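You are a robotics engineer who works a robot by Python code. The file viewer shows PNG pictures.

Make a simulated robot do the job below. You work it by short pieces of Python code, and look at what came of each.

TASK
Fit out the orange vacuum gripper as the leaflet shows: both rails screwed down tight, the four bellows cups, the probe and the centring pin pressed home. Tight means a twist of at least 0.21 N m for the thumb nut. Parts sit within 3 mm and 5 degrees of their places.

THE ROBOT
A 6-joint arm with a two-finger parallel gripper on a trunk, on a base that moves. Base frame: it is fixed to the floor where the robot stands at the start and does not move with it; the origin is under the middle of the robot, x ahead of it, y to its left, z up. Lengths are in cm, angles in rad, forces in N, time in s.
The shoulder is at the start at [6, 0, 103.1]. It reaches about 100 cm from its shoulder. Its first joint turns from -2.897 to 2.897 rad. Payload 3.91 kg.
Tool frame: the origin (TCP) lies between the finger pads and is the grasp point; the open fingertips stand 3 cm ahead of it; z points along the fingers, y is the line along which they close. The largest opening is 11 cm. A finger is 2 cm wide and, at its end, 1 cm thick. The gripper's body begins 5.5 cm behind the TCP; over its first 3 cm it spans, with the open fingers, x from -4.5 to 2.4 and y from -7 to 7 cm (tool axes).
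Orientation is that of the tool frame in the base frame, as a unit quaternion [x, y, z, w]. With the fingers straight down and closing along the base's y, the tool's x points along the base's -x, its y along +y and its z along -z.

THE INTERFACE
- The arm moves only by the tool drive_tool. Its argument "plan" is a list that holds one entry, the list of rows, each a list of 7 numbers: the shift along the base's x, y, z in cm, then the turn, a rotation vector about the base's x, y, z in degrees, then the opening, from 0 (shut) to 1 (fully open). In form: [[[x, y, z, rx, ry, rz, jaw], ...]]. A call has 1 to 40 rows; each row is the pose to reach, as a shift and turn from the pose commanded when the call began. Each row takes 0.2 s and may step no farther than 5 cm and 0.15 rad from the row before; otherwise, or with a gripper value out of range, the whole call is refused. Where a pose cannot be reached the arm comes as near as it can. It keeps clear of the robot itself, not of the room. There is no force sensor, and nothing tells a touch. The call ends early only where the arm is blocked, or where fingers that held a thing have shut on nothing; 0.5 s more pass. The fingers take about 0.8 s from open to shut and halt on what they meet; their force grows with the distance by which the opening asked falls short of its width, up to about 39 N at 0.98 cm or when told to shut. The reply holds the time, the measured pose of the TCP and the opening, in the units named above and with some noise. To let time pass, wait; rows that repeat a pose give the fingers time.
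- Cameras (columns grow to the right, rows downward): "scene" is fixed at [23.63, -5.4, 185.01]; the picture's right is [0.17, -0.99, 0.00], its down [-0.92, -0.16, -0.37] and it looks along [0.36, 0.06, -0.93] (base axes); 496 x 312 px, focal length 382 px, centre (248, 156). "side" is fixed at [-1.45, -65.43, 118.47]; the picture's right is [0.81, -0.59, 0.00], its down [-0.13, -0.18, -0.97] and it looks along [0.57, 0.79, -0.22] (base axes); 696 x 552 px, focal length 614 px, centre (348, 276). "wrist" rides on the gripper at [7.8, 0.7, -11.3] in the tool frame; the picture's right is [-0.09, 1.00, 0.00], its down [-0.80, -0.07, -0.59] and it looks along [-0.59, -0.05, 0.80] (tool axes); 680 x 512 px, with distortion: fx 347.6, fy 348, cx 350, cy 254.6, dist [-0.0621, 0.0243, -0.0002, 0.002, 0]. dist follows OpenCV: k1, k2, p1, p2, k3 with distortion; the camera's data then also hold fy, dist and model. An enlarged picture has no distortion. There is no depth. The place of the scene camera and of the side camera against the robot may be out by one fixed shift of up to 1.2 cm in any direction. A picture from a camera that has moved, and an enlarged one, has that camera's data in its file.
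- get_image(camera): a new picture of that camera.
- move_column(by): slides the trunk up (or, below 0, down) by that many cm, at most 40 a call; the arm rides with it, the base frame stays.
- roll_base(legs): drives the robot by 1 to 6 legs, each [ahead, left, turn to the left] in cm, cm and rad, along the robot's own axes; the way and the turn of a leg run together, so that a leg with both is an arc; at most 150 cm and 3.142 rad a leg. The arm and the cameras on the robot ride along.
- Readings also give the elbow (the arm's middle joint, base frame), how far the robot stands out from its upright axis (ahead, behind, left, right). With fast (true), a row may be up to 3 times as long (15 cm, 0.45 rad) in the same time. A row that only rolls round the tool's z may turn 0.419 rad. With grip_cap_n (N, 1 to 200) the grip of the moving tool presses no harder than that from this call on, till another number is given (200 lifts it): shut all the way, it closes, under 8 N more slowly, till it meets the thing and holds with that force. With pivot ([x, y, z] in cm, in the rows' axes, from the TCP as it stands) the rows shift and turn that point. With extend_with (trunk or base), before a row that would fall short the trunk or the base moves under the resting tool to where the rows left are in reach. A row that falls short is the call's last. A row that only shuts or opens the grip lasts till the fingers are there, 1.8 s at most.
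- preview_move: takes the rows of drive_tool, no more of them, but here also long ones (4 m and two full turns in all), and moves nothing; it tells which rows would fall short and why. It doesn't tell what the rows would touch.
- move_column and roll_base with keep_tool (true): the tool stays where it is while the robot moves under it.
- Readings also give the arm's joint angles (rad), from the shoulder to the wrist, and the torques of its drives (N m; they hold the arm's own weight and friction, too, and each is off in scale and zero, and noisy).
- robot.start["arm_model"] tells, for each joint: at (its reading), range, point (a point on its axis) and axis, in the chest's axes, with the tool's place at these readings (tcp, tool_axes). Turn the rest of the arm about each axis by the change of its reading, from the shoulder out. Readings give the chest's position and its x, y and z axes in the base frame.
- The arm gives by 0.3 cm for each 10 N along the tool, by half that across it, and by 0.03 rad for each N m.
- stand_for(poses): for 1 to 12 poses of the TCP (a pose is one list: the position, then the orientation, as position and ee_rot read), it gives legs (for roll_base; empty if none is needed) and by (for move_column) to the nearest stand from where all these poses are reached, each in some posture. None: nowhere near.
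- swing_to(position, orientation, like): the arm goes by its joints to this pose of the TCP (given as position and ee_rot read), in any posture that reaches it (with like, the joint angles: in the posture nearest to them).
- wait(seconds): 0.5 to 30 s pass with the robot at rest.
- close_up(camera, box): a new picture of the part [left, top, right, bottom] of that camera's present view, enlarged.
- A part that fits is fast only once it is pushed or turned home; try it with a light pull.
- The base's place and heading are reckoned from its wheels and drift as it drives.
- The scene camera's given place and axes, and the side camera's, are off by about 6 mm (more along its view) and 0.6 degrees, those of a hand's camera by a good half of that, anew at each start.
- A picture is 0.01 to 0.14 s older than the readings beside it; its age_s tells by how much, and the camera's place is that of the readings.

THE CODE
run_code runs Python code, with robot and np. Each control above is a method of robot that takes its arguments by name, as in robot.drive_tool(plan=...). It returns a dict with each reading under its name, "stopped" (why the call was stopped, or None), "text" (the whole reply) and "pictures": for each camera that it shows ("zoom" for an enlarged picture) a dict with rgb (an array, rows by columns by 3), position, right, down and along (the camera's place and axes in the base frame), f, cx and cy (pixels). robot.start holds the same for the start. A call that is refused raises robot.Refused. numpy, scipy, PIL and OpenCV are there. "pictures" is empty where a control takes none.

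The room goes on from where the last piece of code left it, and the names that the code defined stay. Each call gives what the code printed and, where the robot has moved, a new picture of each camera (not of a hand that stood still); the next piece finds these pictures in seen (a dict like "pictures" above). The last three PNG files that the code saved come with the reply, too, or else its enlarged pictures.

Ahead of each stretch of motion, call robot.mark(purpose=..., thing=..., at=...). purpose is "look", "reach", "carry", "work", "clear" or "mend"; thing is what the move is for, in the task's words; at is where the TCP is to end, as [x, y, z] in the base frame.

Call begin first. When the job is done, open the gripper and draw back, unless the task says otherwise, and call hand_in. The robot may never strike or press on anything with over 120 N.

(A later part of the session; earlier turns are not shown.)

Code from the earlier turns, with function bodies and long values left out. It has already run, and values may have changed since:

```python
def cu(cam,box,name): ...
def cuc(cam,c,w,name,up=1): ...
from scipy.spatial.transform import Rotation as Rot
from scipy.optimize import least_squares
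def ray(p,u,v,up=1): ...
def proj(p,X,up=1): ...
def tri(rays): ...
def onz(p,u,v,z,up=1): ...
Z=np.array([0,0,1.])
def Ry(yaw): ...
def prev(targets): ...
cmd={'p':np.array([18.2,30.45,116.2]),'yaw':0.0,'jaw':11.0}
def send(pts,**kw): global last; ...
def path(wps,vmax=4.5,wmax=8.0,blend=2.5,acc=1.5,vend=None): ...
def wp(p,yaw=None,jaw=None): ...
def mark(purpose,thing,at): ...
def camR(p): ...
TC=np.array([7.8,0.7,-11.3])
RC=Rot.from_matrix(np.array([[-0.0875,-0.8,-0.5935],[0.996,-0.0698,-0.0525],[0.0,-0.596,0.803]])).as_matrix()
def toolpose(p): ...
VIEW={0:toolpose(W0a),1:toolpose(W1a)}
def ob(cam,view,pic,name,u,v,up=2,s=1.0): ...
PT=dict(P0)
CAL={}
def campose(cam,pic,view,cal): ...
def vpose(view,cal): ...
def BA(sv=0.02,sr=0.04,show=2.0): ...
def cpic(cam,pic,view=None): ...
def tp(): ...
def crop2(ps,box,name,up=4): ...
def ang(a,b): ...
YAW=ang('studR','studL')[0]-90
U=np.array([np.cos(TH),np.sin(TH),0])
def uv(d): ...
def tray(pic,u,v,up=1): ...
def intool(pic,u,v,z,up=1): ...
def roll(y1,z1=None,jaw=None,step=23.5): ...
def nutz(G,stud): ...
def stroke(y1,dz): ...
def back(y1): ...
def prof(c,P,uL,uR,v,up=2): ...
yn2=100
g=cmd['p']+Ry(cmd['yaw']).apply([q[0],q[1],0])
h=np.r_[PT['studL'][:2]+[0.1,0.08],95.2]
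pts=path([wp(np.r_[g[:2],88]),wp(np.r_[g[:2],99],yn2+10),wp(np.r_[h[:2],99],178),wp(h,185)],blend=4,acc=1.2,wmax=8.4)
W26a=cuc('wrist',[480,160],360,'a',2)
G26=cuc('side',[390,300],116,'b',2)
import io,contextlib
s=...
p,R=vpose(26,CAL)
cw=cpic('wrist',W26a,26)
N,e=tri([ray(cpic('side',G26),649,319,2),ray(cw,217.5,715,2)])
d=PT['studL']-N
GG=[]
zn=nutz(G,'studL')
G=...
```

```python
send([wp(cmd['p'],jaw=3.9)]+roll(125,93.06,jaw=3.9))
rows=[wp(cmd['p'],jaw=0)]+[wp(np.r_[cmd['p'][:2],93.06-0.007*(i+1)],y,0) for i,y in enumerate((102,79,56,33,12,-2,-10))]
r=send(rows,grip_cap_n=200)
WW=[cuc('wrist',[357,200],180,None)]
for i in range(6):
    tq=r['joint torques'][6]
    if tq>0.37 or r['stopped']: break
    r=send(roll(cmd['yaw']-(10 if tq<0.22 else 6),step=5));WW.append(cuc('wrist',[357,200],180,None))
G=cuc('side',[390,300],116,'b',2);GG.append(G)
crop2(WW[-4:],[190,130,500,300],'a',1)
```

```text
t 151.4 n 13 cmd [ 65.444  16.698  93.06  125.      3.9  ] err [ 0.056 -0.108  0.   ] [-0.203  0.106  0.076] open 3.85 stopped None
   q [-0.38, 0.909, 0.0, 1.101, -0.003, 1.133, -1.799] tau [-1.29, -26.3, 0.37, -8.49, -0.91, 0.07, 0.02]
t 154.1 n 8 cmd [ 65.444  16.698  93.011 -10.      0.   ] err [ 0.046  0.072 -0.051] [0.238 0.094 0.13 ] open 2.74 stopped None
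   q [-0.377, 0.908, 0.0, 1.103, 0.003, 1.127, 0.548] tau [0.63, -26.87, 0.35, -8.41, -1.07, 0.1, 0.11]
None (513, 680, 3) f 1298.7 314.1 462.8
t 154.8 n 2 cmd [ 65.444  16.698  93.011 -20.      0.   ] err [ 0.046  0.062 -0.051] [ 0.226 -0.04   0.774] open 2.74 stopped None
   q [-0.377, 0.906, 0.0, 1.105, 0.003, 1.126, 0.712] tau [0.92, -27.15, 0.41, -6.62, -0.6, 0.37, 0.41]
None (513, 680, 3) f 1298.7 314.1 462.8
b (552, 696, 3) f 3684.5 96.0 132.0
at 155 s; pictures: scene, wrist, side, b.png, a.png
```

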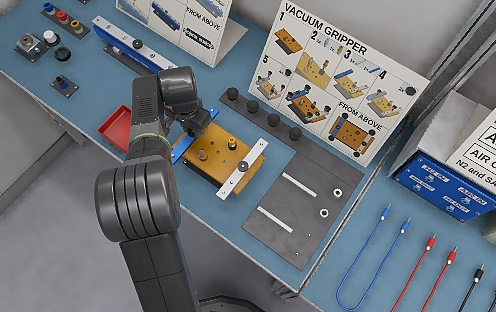

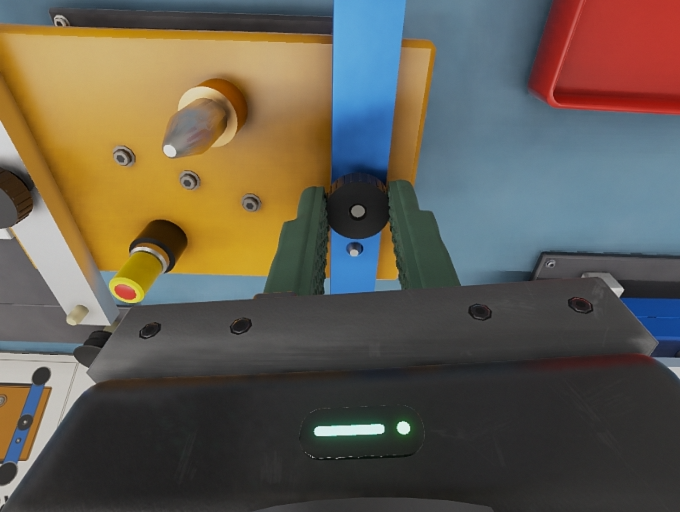

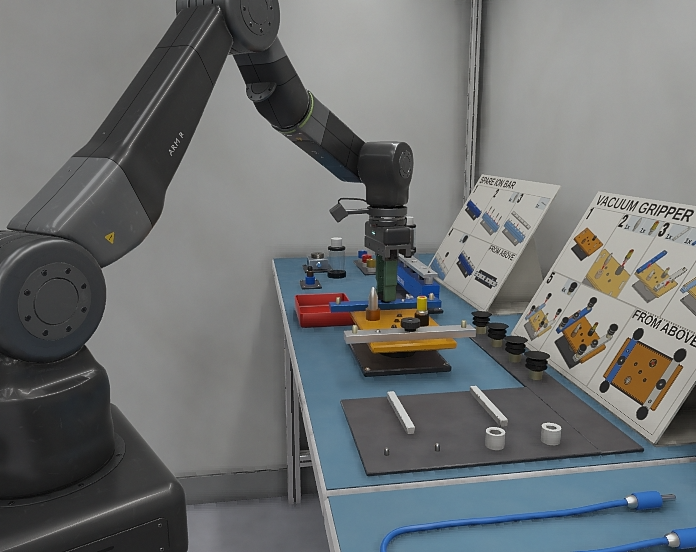

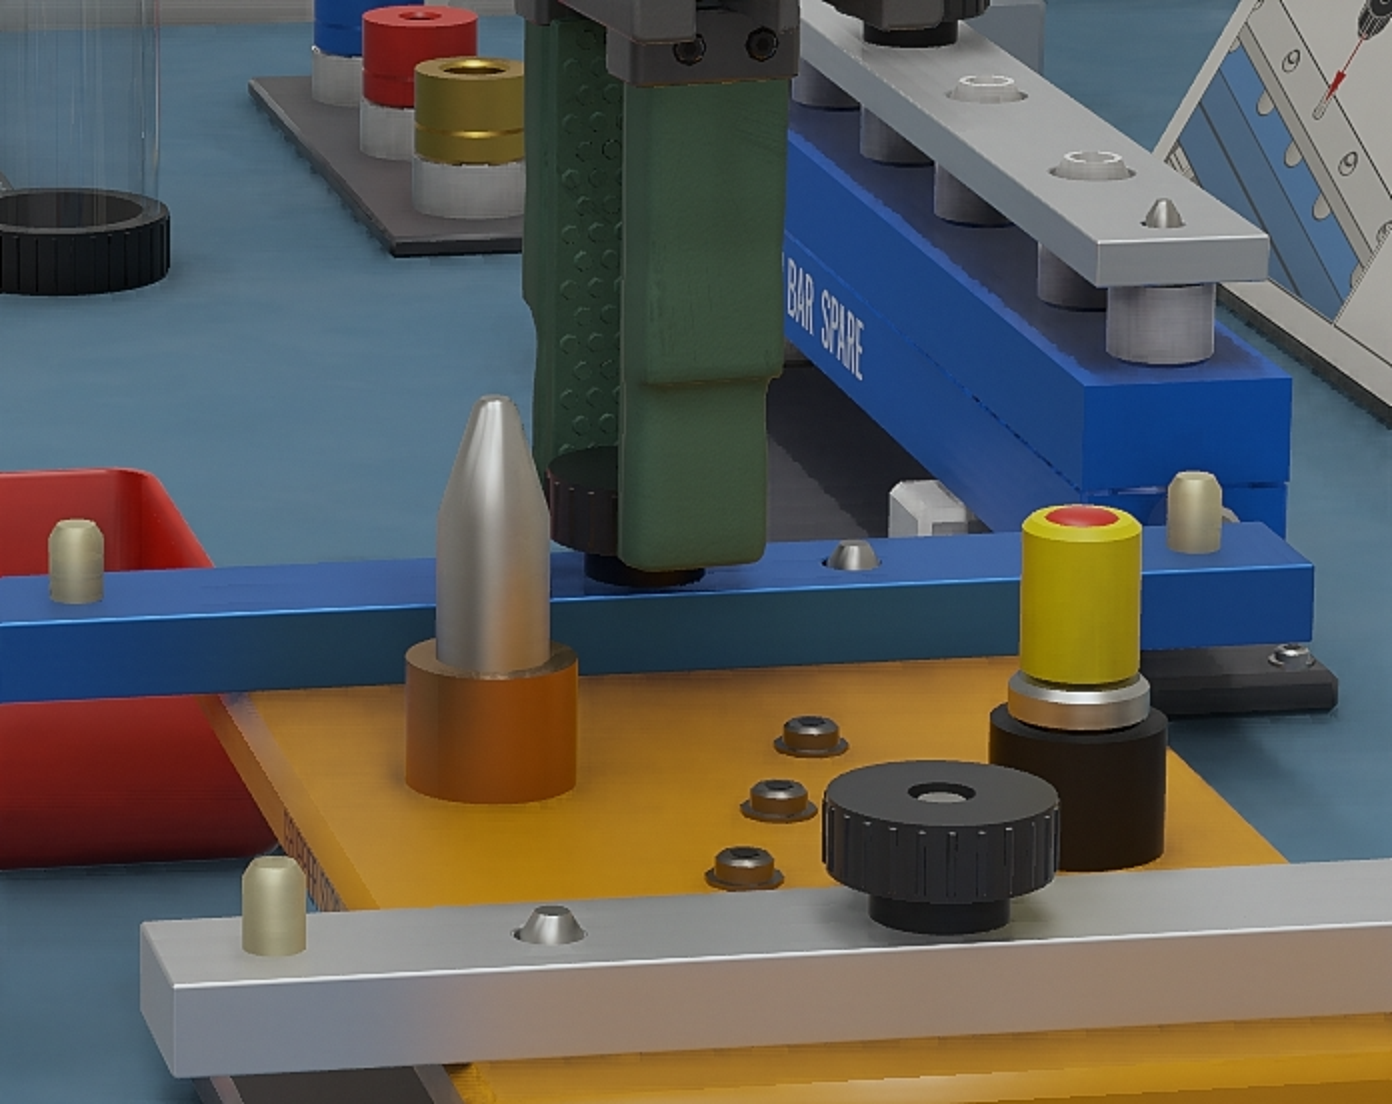

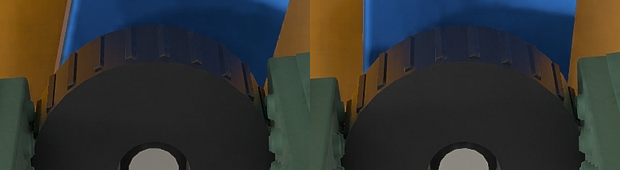

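```python
def preview(pts):
    rows=[[float(x) for x in list(q[:3]-cmd['p'])+[0,0,q[3]-cmd['yaw'],min(1,max(0,q[4]/11))]] for q in np.array(pts)]
    t=robot.preview_move(plan=[rows])['text'];print(t);return t.startswith('every row')
xy=cmd['p'][:2].copy()
g=np.r_[PT['cup1'][:2]+[0,0.08],86.9]
mark('clear','second thumb nut',np.r_[xy,96])
r=send([wp(cmd['p'],jaw=4.4)])
pts=path([wp(np.r_[xy,97],cmd['yaw'],4.6),wp(np.r_[g[:2],95],YAW,5.6),wp(g+[0,0,3.2],YAW,5.6)],blend=3,acc=1.2,vmax=3.5)
if preview(np.vstack([pts,wp(g,YAW,5.4)])):
    mark('reach','bellows cup',g)
    r=send(pts);print(r['text'])
    W30=cuc('wrist',[300,170],300,'a',2)
    G30=cuc('side',[490,315],116,'b',2)
    VIEW[30]=toolpose(W30);print(VIEW[30][0]-cmd['p'])
```

```text
t 155.6 n 1 cmd [ 65.444  16.698  93.011 -20.      4.4  ] err [-0.104 -0.028 -0.001] [ 0.113 -0.02   0.19 ] open 4.42 stopped None
   q [-0.377, 0.906, 0.0, 1.108, 0.003, 1.124, 0.723] tau [-0.54, -26.15, 0.28, -8.39, -0.83, 0.07, 0.06]
every row is in reach
t 158.1 n 10 cmd [ 82.038   9.002  90.1   -26.343   5.6  ] err [-0.148 -0.072 -0.02 ] [ 0.164  0.197 -0.145] open 5.61 stopped None
   q [-0.201, 1.326, 0.0, 0.316, 0.003, 1.499, 0.661] tau [-0.56, -34.29, 0.36, -9.2, -0.89, -0.06, 0.02]
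time_s: 158.1
position: [81.89, 8.93, 90.08]
ee_rot: [0.229, 0.973, 0.001, -0.002]
opening: 5.61
joint angles: [-0.201, 1.326, 0.0, 0.316, 0.003, 1.499, 0.661]
joint torques: [-0.56, -34.29, 0.36, -9.2, -0.89, -0.06, 0.02]
elbow: [45.54, 8.06, 118.23]
joints allow a turn about the tool's z of: [2.269, -3.665]
trunk travel left (down, up): [-44.6, 9.4]
robot x, y, heading: [0.11, -0.14, -0.004]
stands out: [86.8, 28.0, 28.0, 28.0]
chest position: [0.2, 0.07, 103.22]
chest axes: [[1.0, 0.0, -0.0023], [0.0, 1.0, -0.0005], [0.0023, 0.0005, 1.0]]
a (513, 680, 3) f 764.4 456.2 449.2
b (552, 696, 3) f 3684.5 -504.0 42.0
[-0.087 -0.29   0.017]
at 158 s; pictures: scene, wrist, side, a.png, b.png
```

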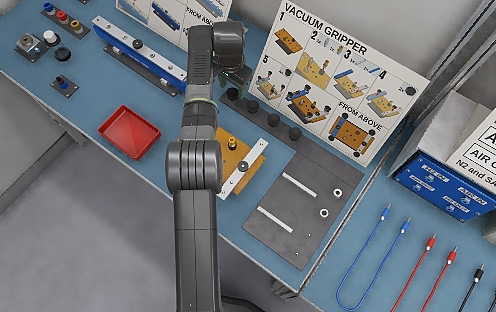

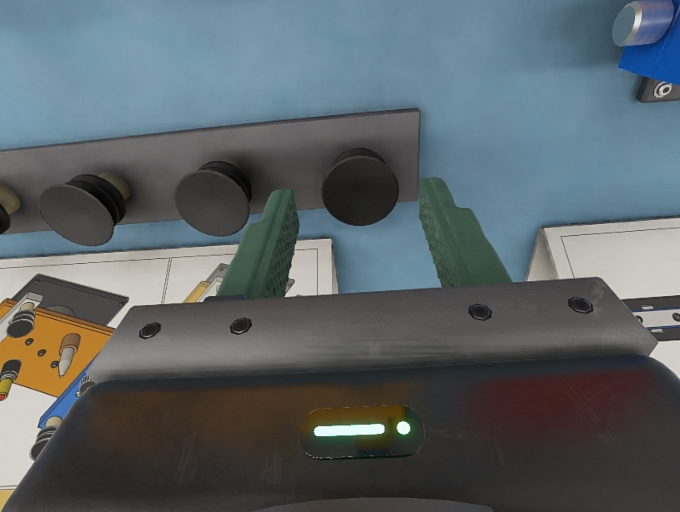

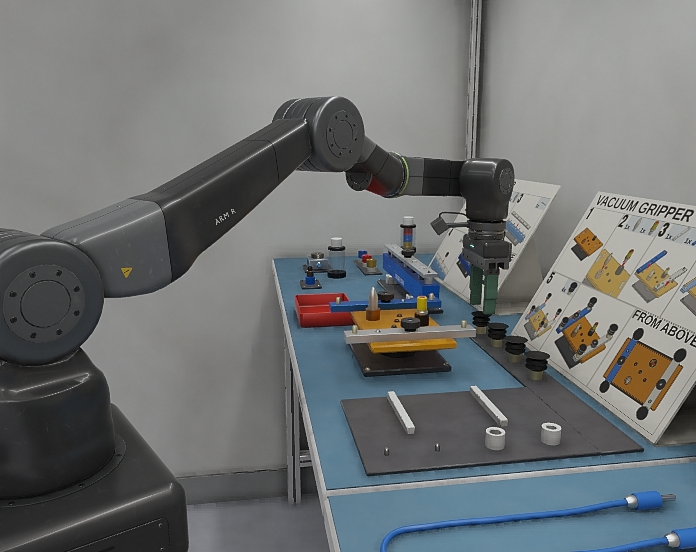

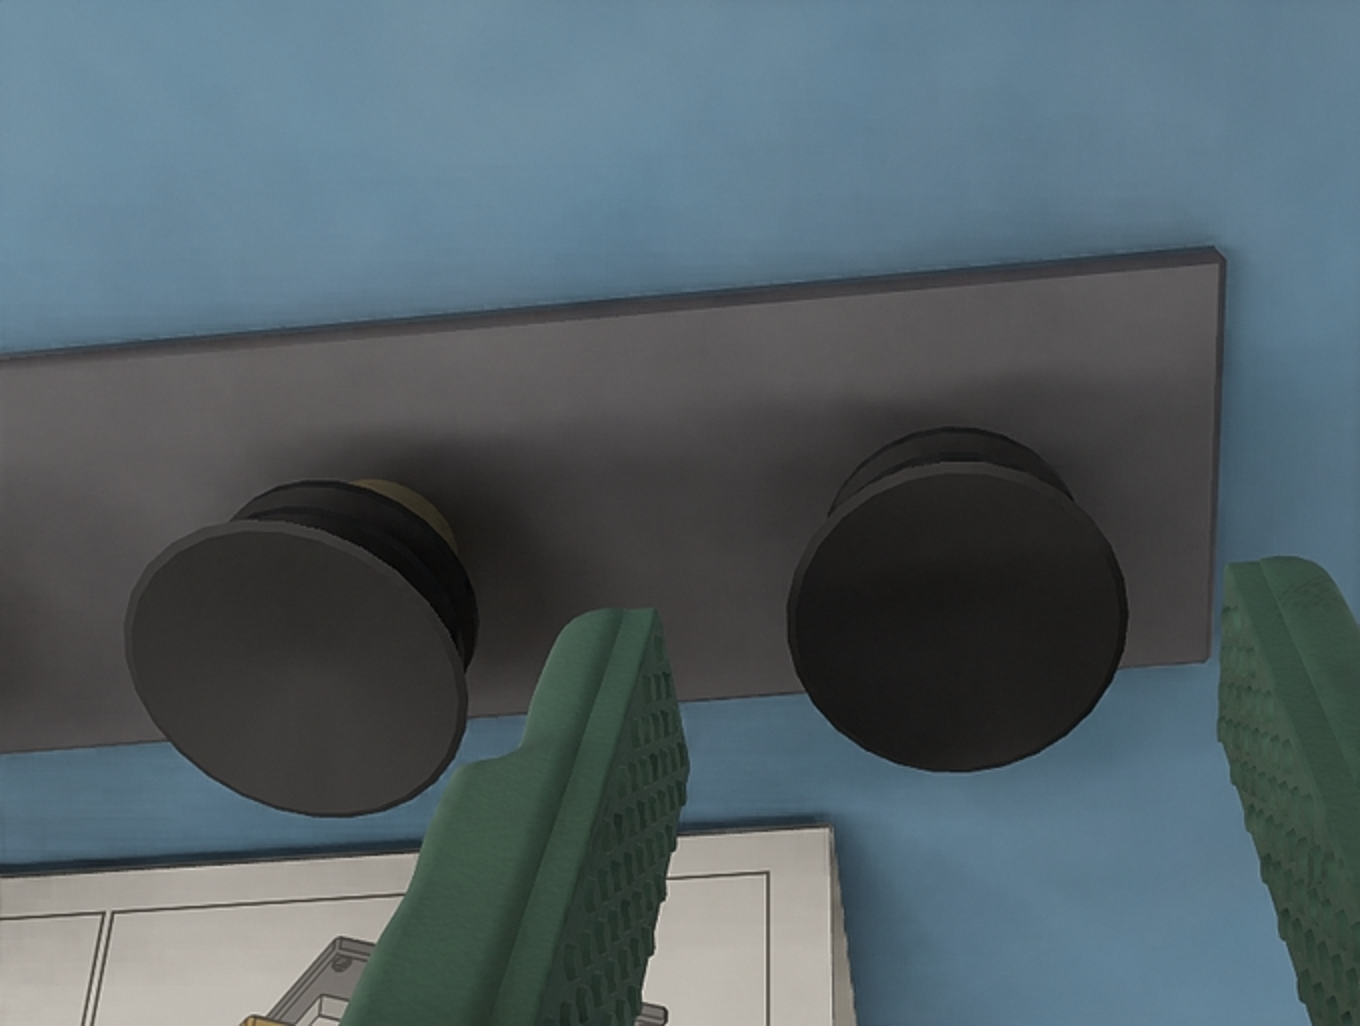

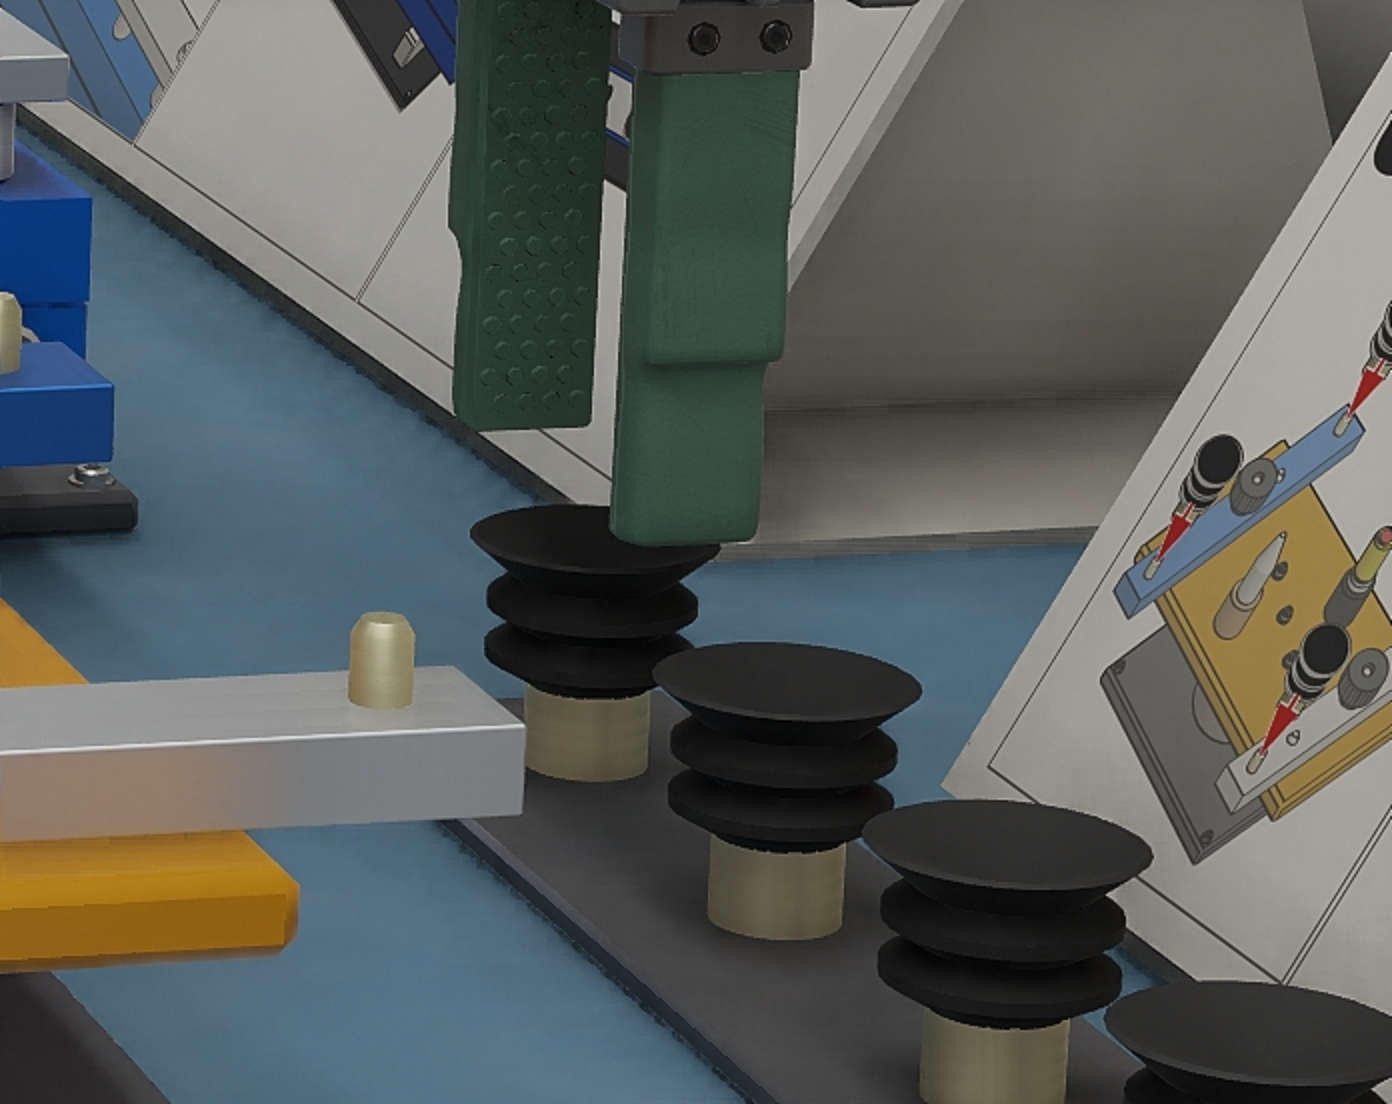

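```python
def fitbox(pic,l,r_,t,b,up,rad=1.89,x0=(0,0,4)):
    e=CAL['wrist'];R=RC@Rot.from_rotvec(e[3:],degrees=True).as_matrix();o=TC+e[:3]
    a=np.linspace(0,2*np.pi,360)
    def res(c):
        X=np.stack([c[0]+rad*np.cos(a),c[1]+rad*np.sin(a),c[2]+0*a],1);q=(X-o)@R
        u=(pic['cx']+pic['f']*q[:,0]/q[:,2])*up;v=(pic['cy']+pic['f']*q[:,1]/q[:,2])*up
        return [u.min()-l,u.max()-r_,v.min()-t,v.max()-b]
    s=least_squares(res,x0);return s.x,s.fun
q,e=fitbox(W30,787,1128,461,772,2);print(q,e)
q2,e=fitbox(W30,125,468,520,817,2,x0=(0,-7.5,4));print(q2,e)
c=cpic('side',G30);p,R=VIEW[30]
for sx,sy in [(1,1),(-1,1),(1,-1)]: print(proj(c,p+R@np.array([sx*.975,sy*2.89,3]),2))
print(p+R@q,PT['cup1'])
```

```text
[-0.005  0.146  3.994] [-0.261  0.26   0.269 -0.307]
[-0.032 -7.342  4.019] [-0.194  0.2    0.215 -0.245]
[476.116 430.453]
[594.311 425.59 ]
[612.977 531.21 ]
[82.005  8.857 86.124] [82.038  8.922 86.06 ]
at 158 s; pictures: none, as the robot has not moved
```

```python
g=np.r_[(cmd['p']+Ry(YAW).apply([q[0],q[1]*0.8,0]))[:2],86.8]
r=send([wp(g+[0,0,2.4]),wp(g+[0,0,1.1],jaw=5.2),wp(g+[0,0,0.3],jaw=4.8),wp(g,jaw=4.8),wp(g,jaw=0)]);tp()
W31=cuc('wrist',[357,215],180,'a',1)
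G31=cuc('side',[490,315],116,'b',1)
```

```text
t 160.3 n 5 cmd [ 82.094   9.104  86.8   -26.343   0.   ] err [-0.024  0.066 -0.05 ] [ 0.138  0.085 -0.118] open 3.57 stopped None
   q [-0.204, 1.361, 0.0, 0.335, 0.002, 1.443, 0.665] tau [-0.25, -33.88, 0.28, -9.38, -0.91, 0.05, 0.01]
   tool [81.944  9.055 86.881] d [-0.15  -0.049  0.081] [ 0.208  0.123 -0.15 ]
a (513, 680, 3) f 1301.2 314.0 406.2
b (552, 696, 3) f 3684.5 -504.0 42.0
at 160 s; pictures: scene, wrist, side, a.png, b.png
```

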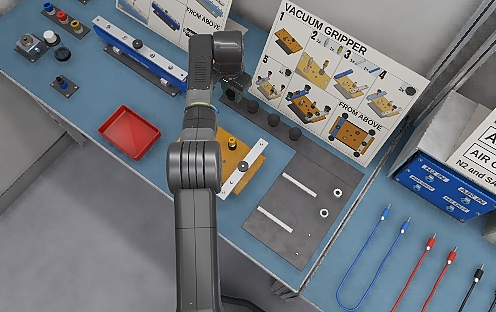

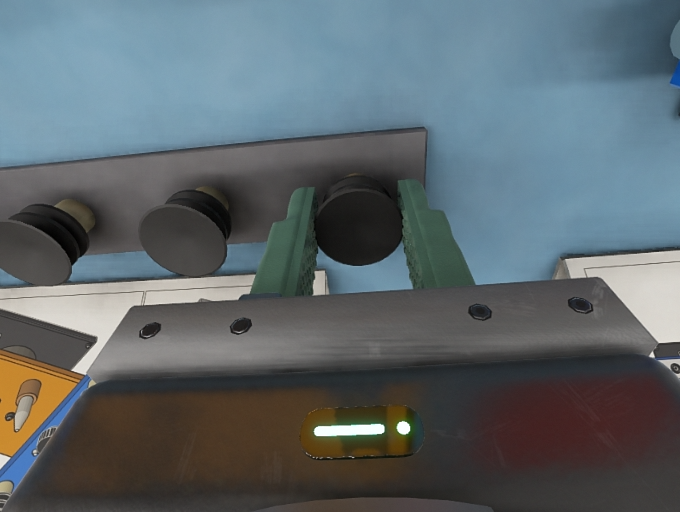

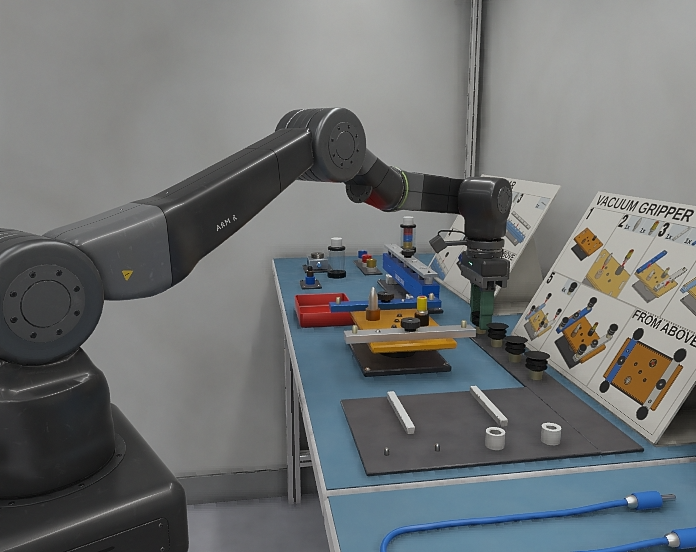

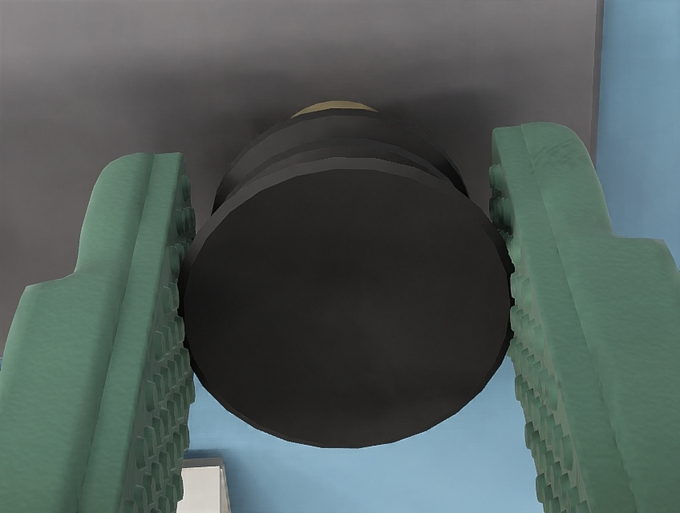

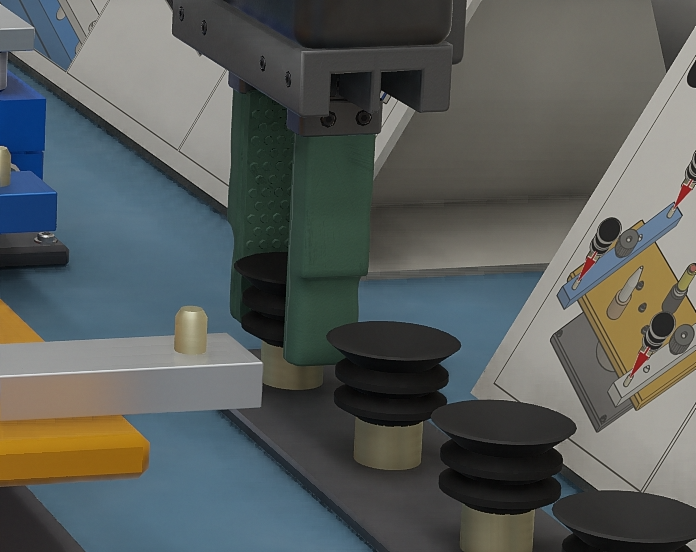

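```python
SP={'bf':PT['studL']+8.46*U,'bn':PT['studL']-8.54*U,'wf':PT['studR']+8.46*U,'wn':PT['studR']-8.54*U}
for k in SP: SP[k][2]=90.47
h=np.r_[SP['bf'][:2]+[0.03,0.12],95.4]
pts=path([wp(g+[0,0,2.5]),wp(np.r_[(g-1.0*U)[:2],96.5]),wp(np.r_[h[:2],97.5]),wp(h)],blend=3,acc=0.9,vmax=3.2)
if preview(pts):
    mark('carry','bellows cup',np.r_[h[:2],93.7])
    r=send(pts)
    W32a=cuc('wrist',[245,150],380,'a',2)
    W32b=cuc('wrist',[357,215],180,'b',1)
    G32=cuc('side',[440,295],116,'c',2)
    VIEW[32]=toolpose(W32a);print(VIEW[32][0]-cmd['p'])
    for k in ['sc1','sc2','sc3','pinT','probeT','studL','dowL']: print(k,proj(cpic('wrist',W32a),PT[k],2))
```

```text
every row is in reach
t 162.6 n 10 cmd [ 73.035  12.986  95.4   -26.343   0.   ] err [-0.175 -0.006  0.05 ] [ 0.138  0.085 -0.118] open 3.57 stopped None
   q [-0.286, 1.021, 0.0, 0.799, 0.002, 1.319, 0.745] tau [-0.65, -30.13, 0.44, -8.77, -0.89, -0.07, 0.03]
a (513, 680, 3) f 596.8 530.6 443.9
b (513, 680, 3) f 1301.2 314.0 406.2
c (552, 696, 3) f 3684.5 -204.0 162.0
[-0.152 -0.095  0.006]
sc1 [616.685 105.831]
sc2 [348.895  14.286]
sc3 [ 60.48  -84.003]
pinT [  78.628 -642.122]
probeT [122.616 426.89 ]
studL [1030.266  -68.787]
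dowL [1056.213  253.657]
at 163 s; pictures: scene, wrist, side, a.png, b.png, c.png
```

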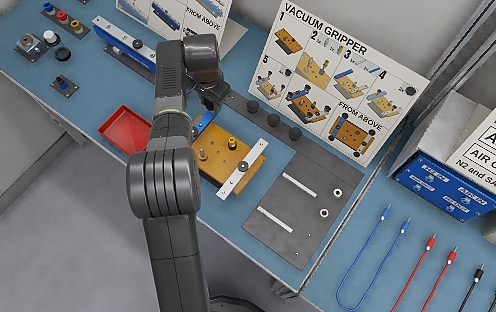

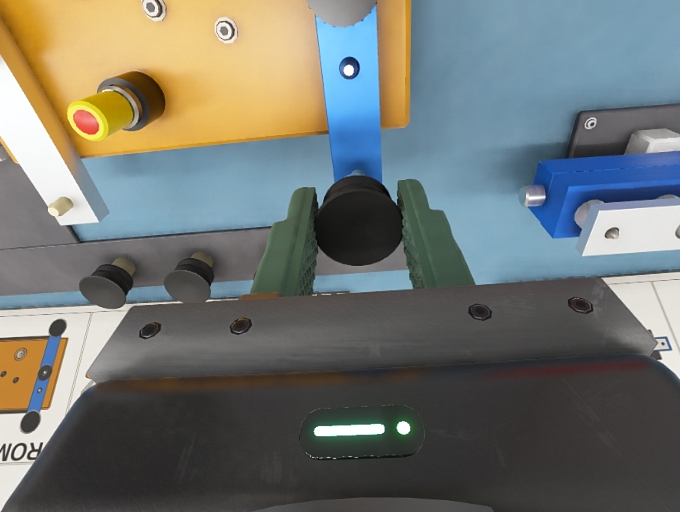

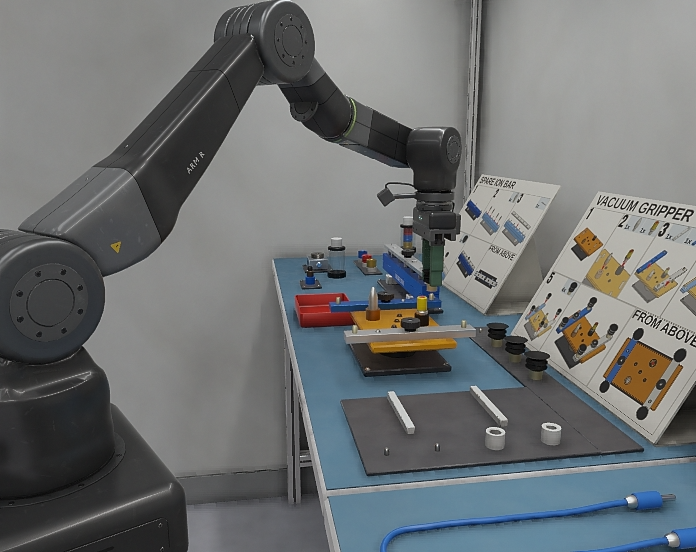

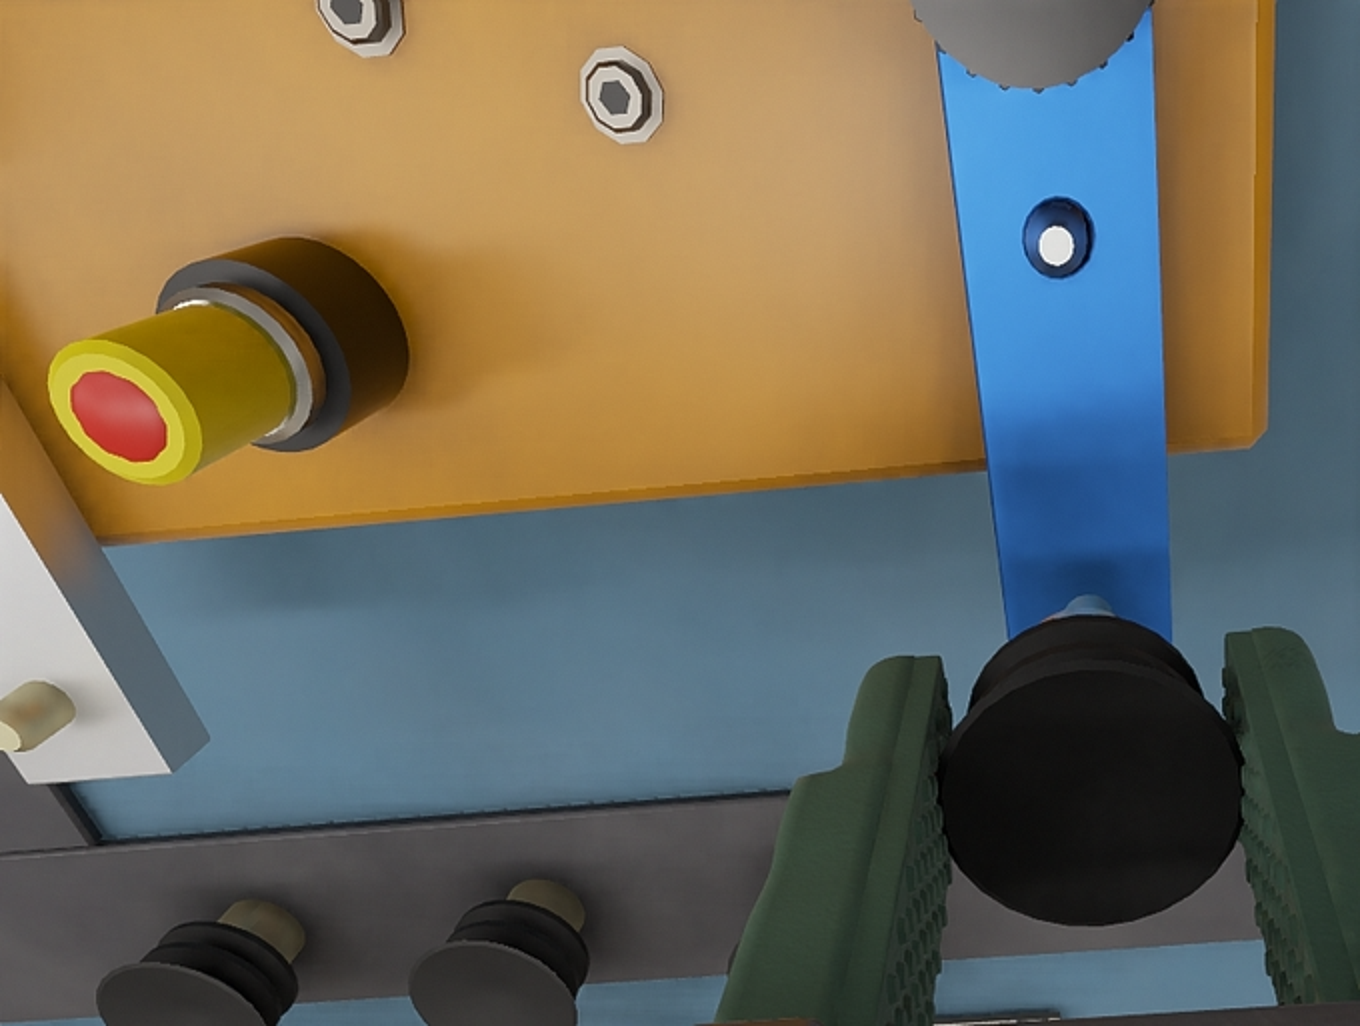

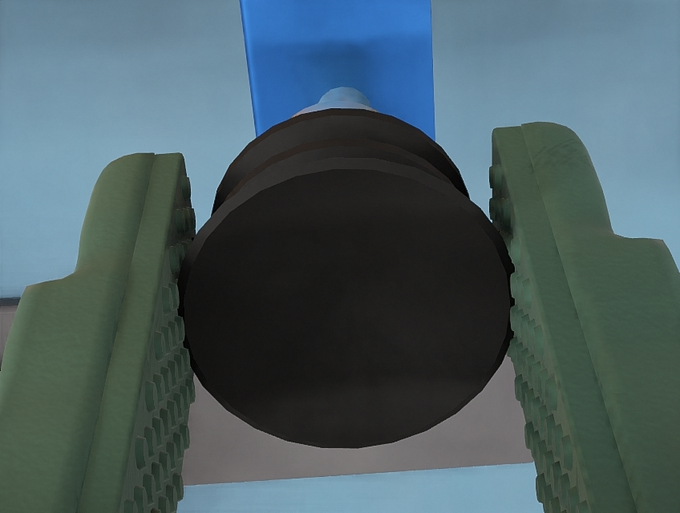

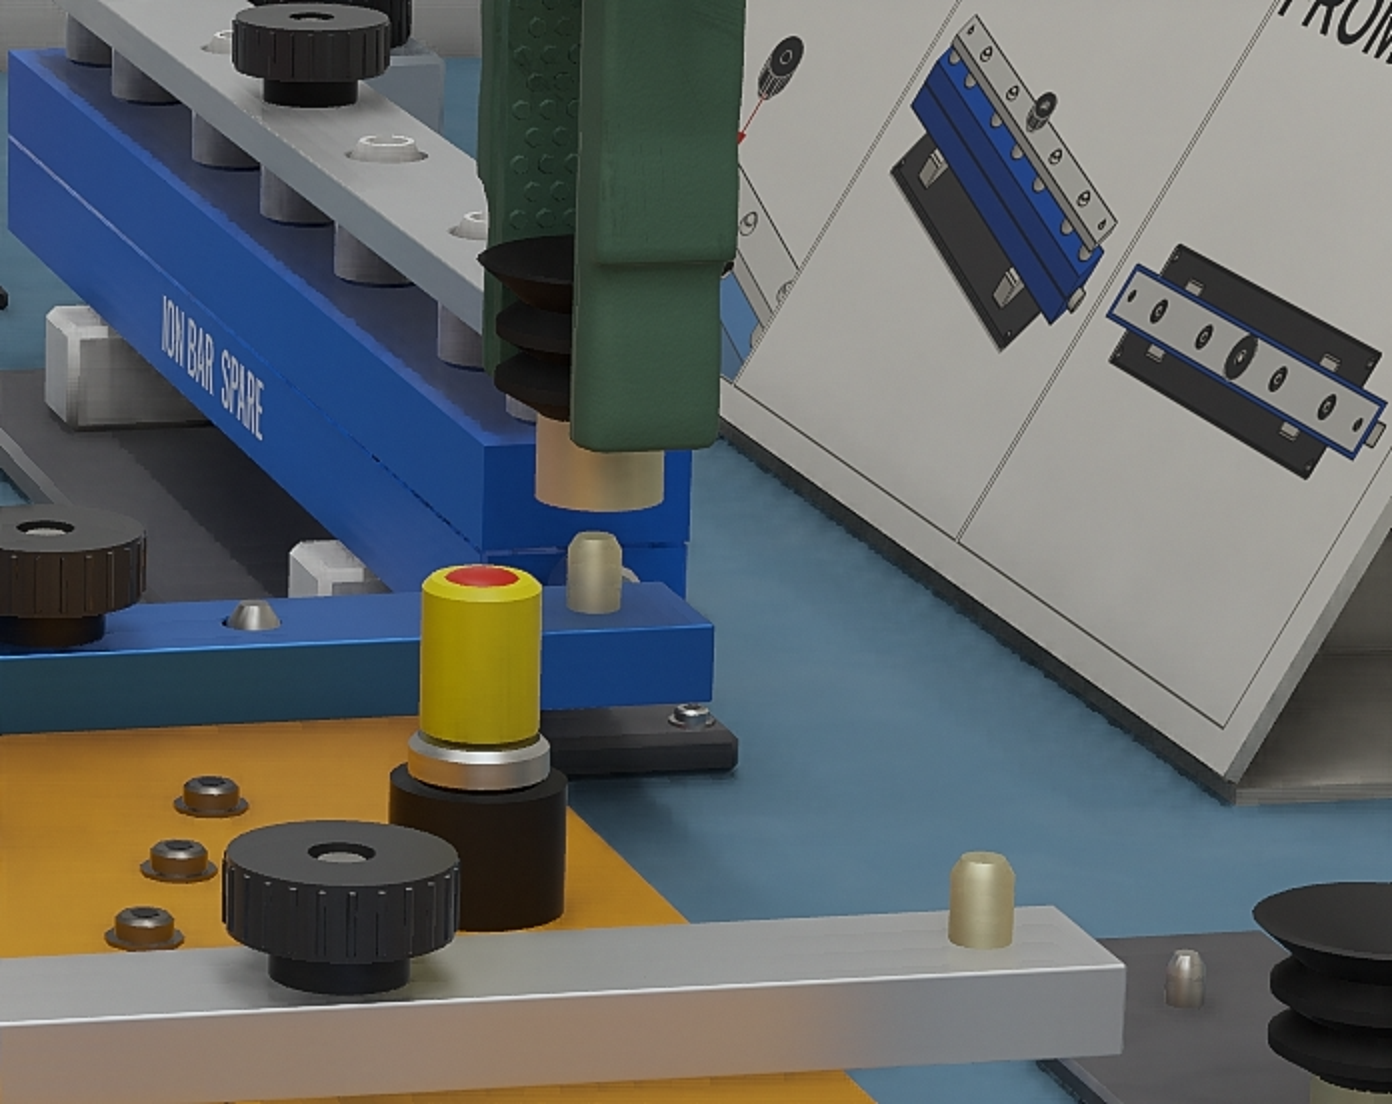

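```python
def cupshift(G,cup_uv,spig_uv,W,rail_uv,S,ycup=0.0):
    c=cpic('side',G)
    o,d1=ray(c,*cup_uv,2);o,d2=ray(c,*spig_uv,2)
    n=np.cross(d2,Z);n/=np.linalg.norm(n)
    rng=np.linalg.norm((S-o)[:2])
    X1=o+d1*rng/np.linalg.norm(d1[:2]);X2=o+d2*rng/np.linalg.norm(d2[:2])
    a=(X2-X1)@n
    y=intool(W,*rail_uv,cmd['p'][2]-89.37)[1]-ycup
    Y=Ry(cmd['yaw']).apply([0,1,0])
    d=np.linalg.solve(np.array([n[:2],Y[:2]]),[a,y])
    print('side',a,'wrist',y,'shift',d,'cup bottom z',X1[2],'spigot top',X2[2])
    return d,X1[2]-X2[2]
qc,e=fitbox(W32b,181,514,157,448,1,x0=(0,0,0.8));print(qc,e)
d,gap=cupshift(G32,(599.5,496),(595.7,536),W32b,(344,112),SP['bf'],qc[1])
xy=cmd['p'][:2]+d
zs=cmd['p'][2]-gap-1.1;print('seat',zs)
mark('work','bellows cup',np.r_[xy,zs])
r=send([wp(np.r_[xy,zs+z]) for z in (1.45,1.2,0.95,0.65,0.35)]);t=tp()
G33=cuc('side',[440,295],116,None);W33=cuc('wrist',[357,215],180,'a',1)
crop2([G32,G33],[210,100,410,370],'b',3)
```

```text
[-0.165  0.003  0.935] [-2.296  2.293  2.519 -2.942]
side -0.03983427522231373 wrist 0.07618944046118997 shift [0.018 0.076] cup bottom z 91.0850118667883 spigot top 90.46486220181531
seat 93.67985033502701
t 164.0 n 5 cmd [ 73.052  13.062  94.03  -26.343   0.   ] err [-0.042  0.058 -0.11 ] [ 0.026  0.112 -0.118] open 3.57 stopped None
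   q [-0.288, 1.038, 0.0, 0.806, 0.002, 1.295, 0.747] tau [-0.51, -29.61, 0.43, -8.79, -0.9, -0.11, 0.03]
   tool [73.017 13.055 94.043] d [-0.035 -0.008  0.013] [ 0.178  0.208 -0.017]
None (552, 696, 3) f 3684.5 -204.0 162.0
a (513, 680, 3) f 1301.2 314.0 406.2
at 164 s; pictures: scene, wrist, side, a.png, b.png
```

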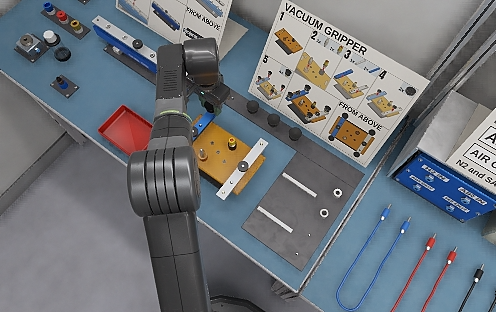

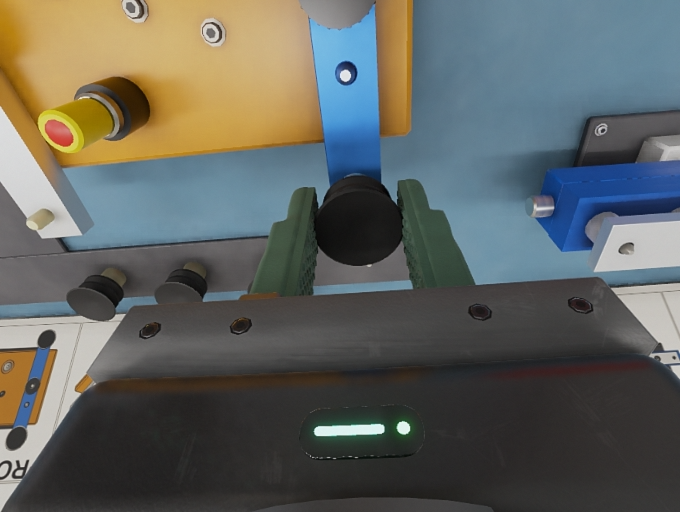

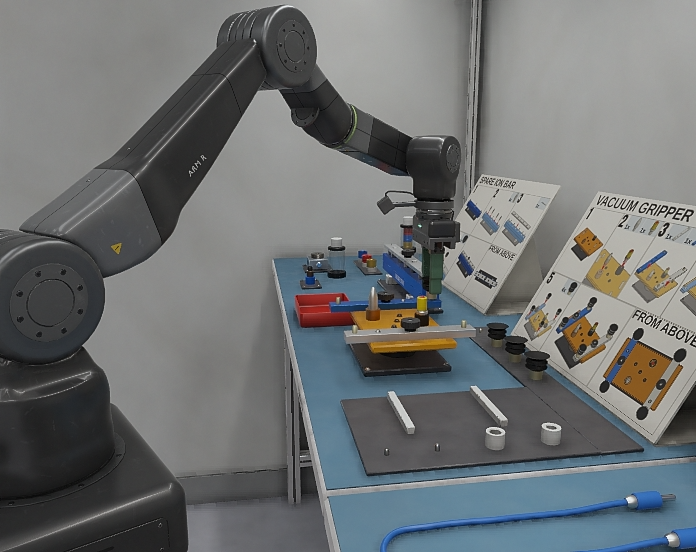

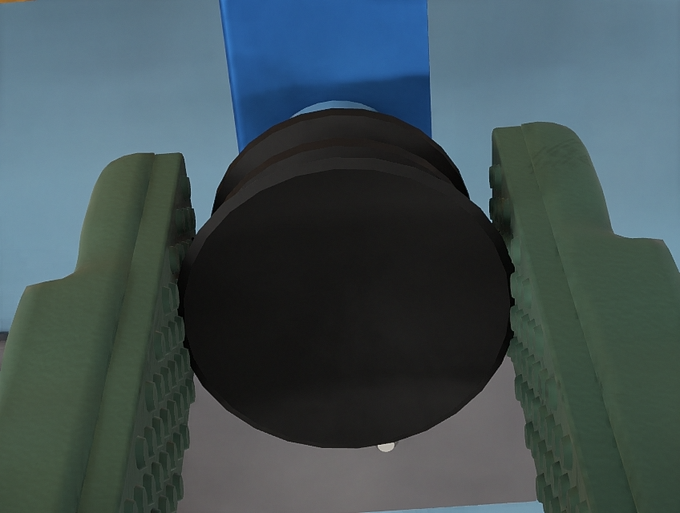

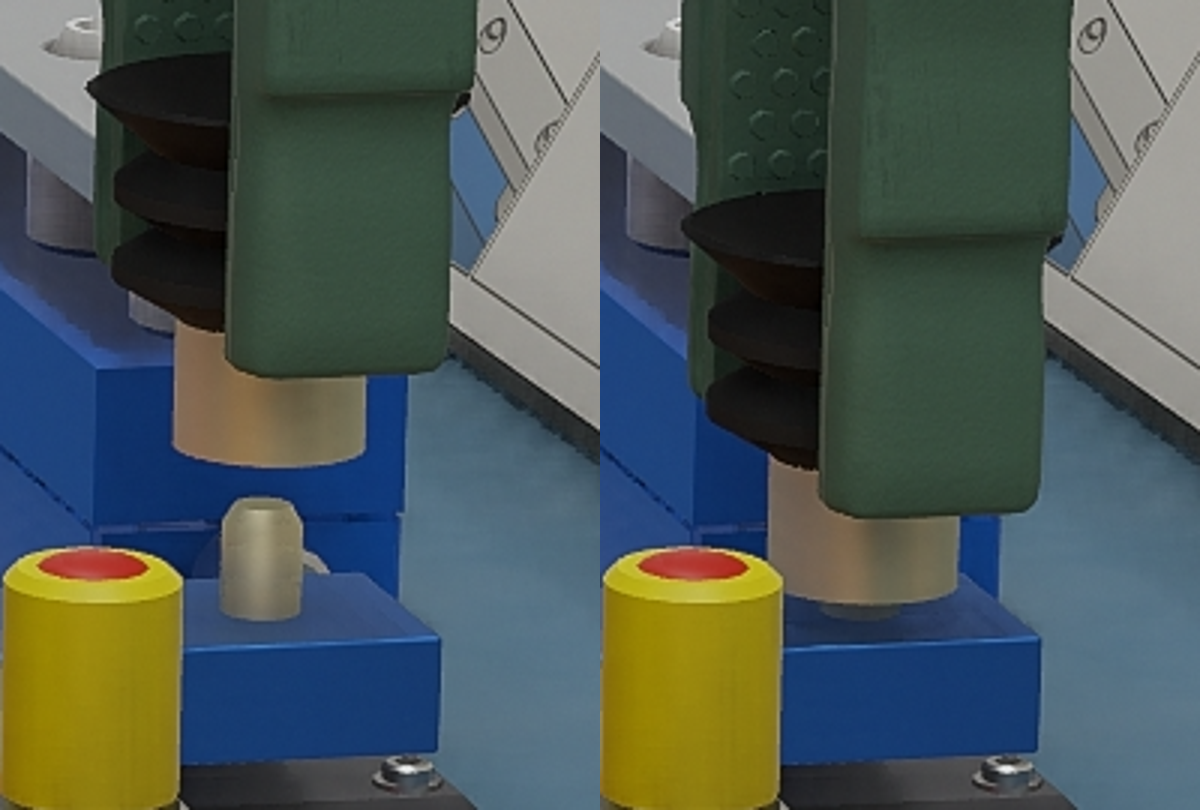

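```python
r=send([wp(np.r_[xy,zs+z]) for z in (0.05,-0.25,-0.55,-0.85)]);t=tp()
G34=cuc('side',[440,295],116,None);W34=cuc('wrist',[357,215],180,None)
zs2=min(zs,(t[0][2]+r['position'][2])/2+0.05)
r=send([wp(np.r_[xy,zs2+z]) for z in (-0.35,0.05,0.3)]);t=tp()
G35=cuc('side',[440,295],116,None);W35=cuc('wrist',[357,215],180,None)
crop2([G34,G35],[210,100,410,370],'b',3);crop2([W34,W35],[140,0,560,500],'a',1)
```

```text
t 165.1 n 4 cmd [ 73.052  13.062  92.83  -26.343   0.   ] err [-0.022  0.038  0.96 ] [ 0.394 -0.327 -0.007] open 3.57 stopped None
   q [-0.284, 1.044, 0.0, 0.81, 0.007, 1.281, 0.744] tau [-1.22, -17.47, 0.35, -4.07, 0.14, -0.92, -0.01]
   tool [72.882 12.869 93.65 ] d [-0.17  -0.193  0.821] [ 0.521 -0.233 -0.043]
None (552, 696, 3) f 3684.5 -204.0 162.0
None (513, 680, 3) f 1301.2 314.0 406.2
t 165.9 n 3 cmd [ 73.052  13.062  93.98  -26.343   0.   ] err [-0.022  0.038 -0.19 ] [ 0.42  -0.216 -0.145] open 3.57 stopped None
   q [-0.286, 1.038, 0.0, 0.815, 0.009, 1.283, 0.744] tau [-1.61, -33.85, 0.54, -11.4, -1.35, -0.35, 0.03]
   tool [72.919 12.95  93.851] d [-0.133 -0.113 -0.129] [ 0.538 -0.073 -0.07 ]
None (552, 696, 3) f 3684.5 -204.0 162.0
None (513, 680, 3) f 1301.2 314.0 406.2
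at 166 s; pictures: scene, wrist, side, b.png, a.png
```

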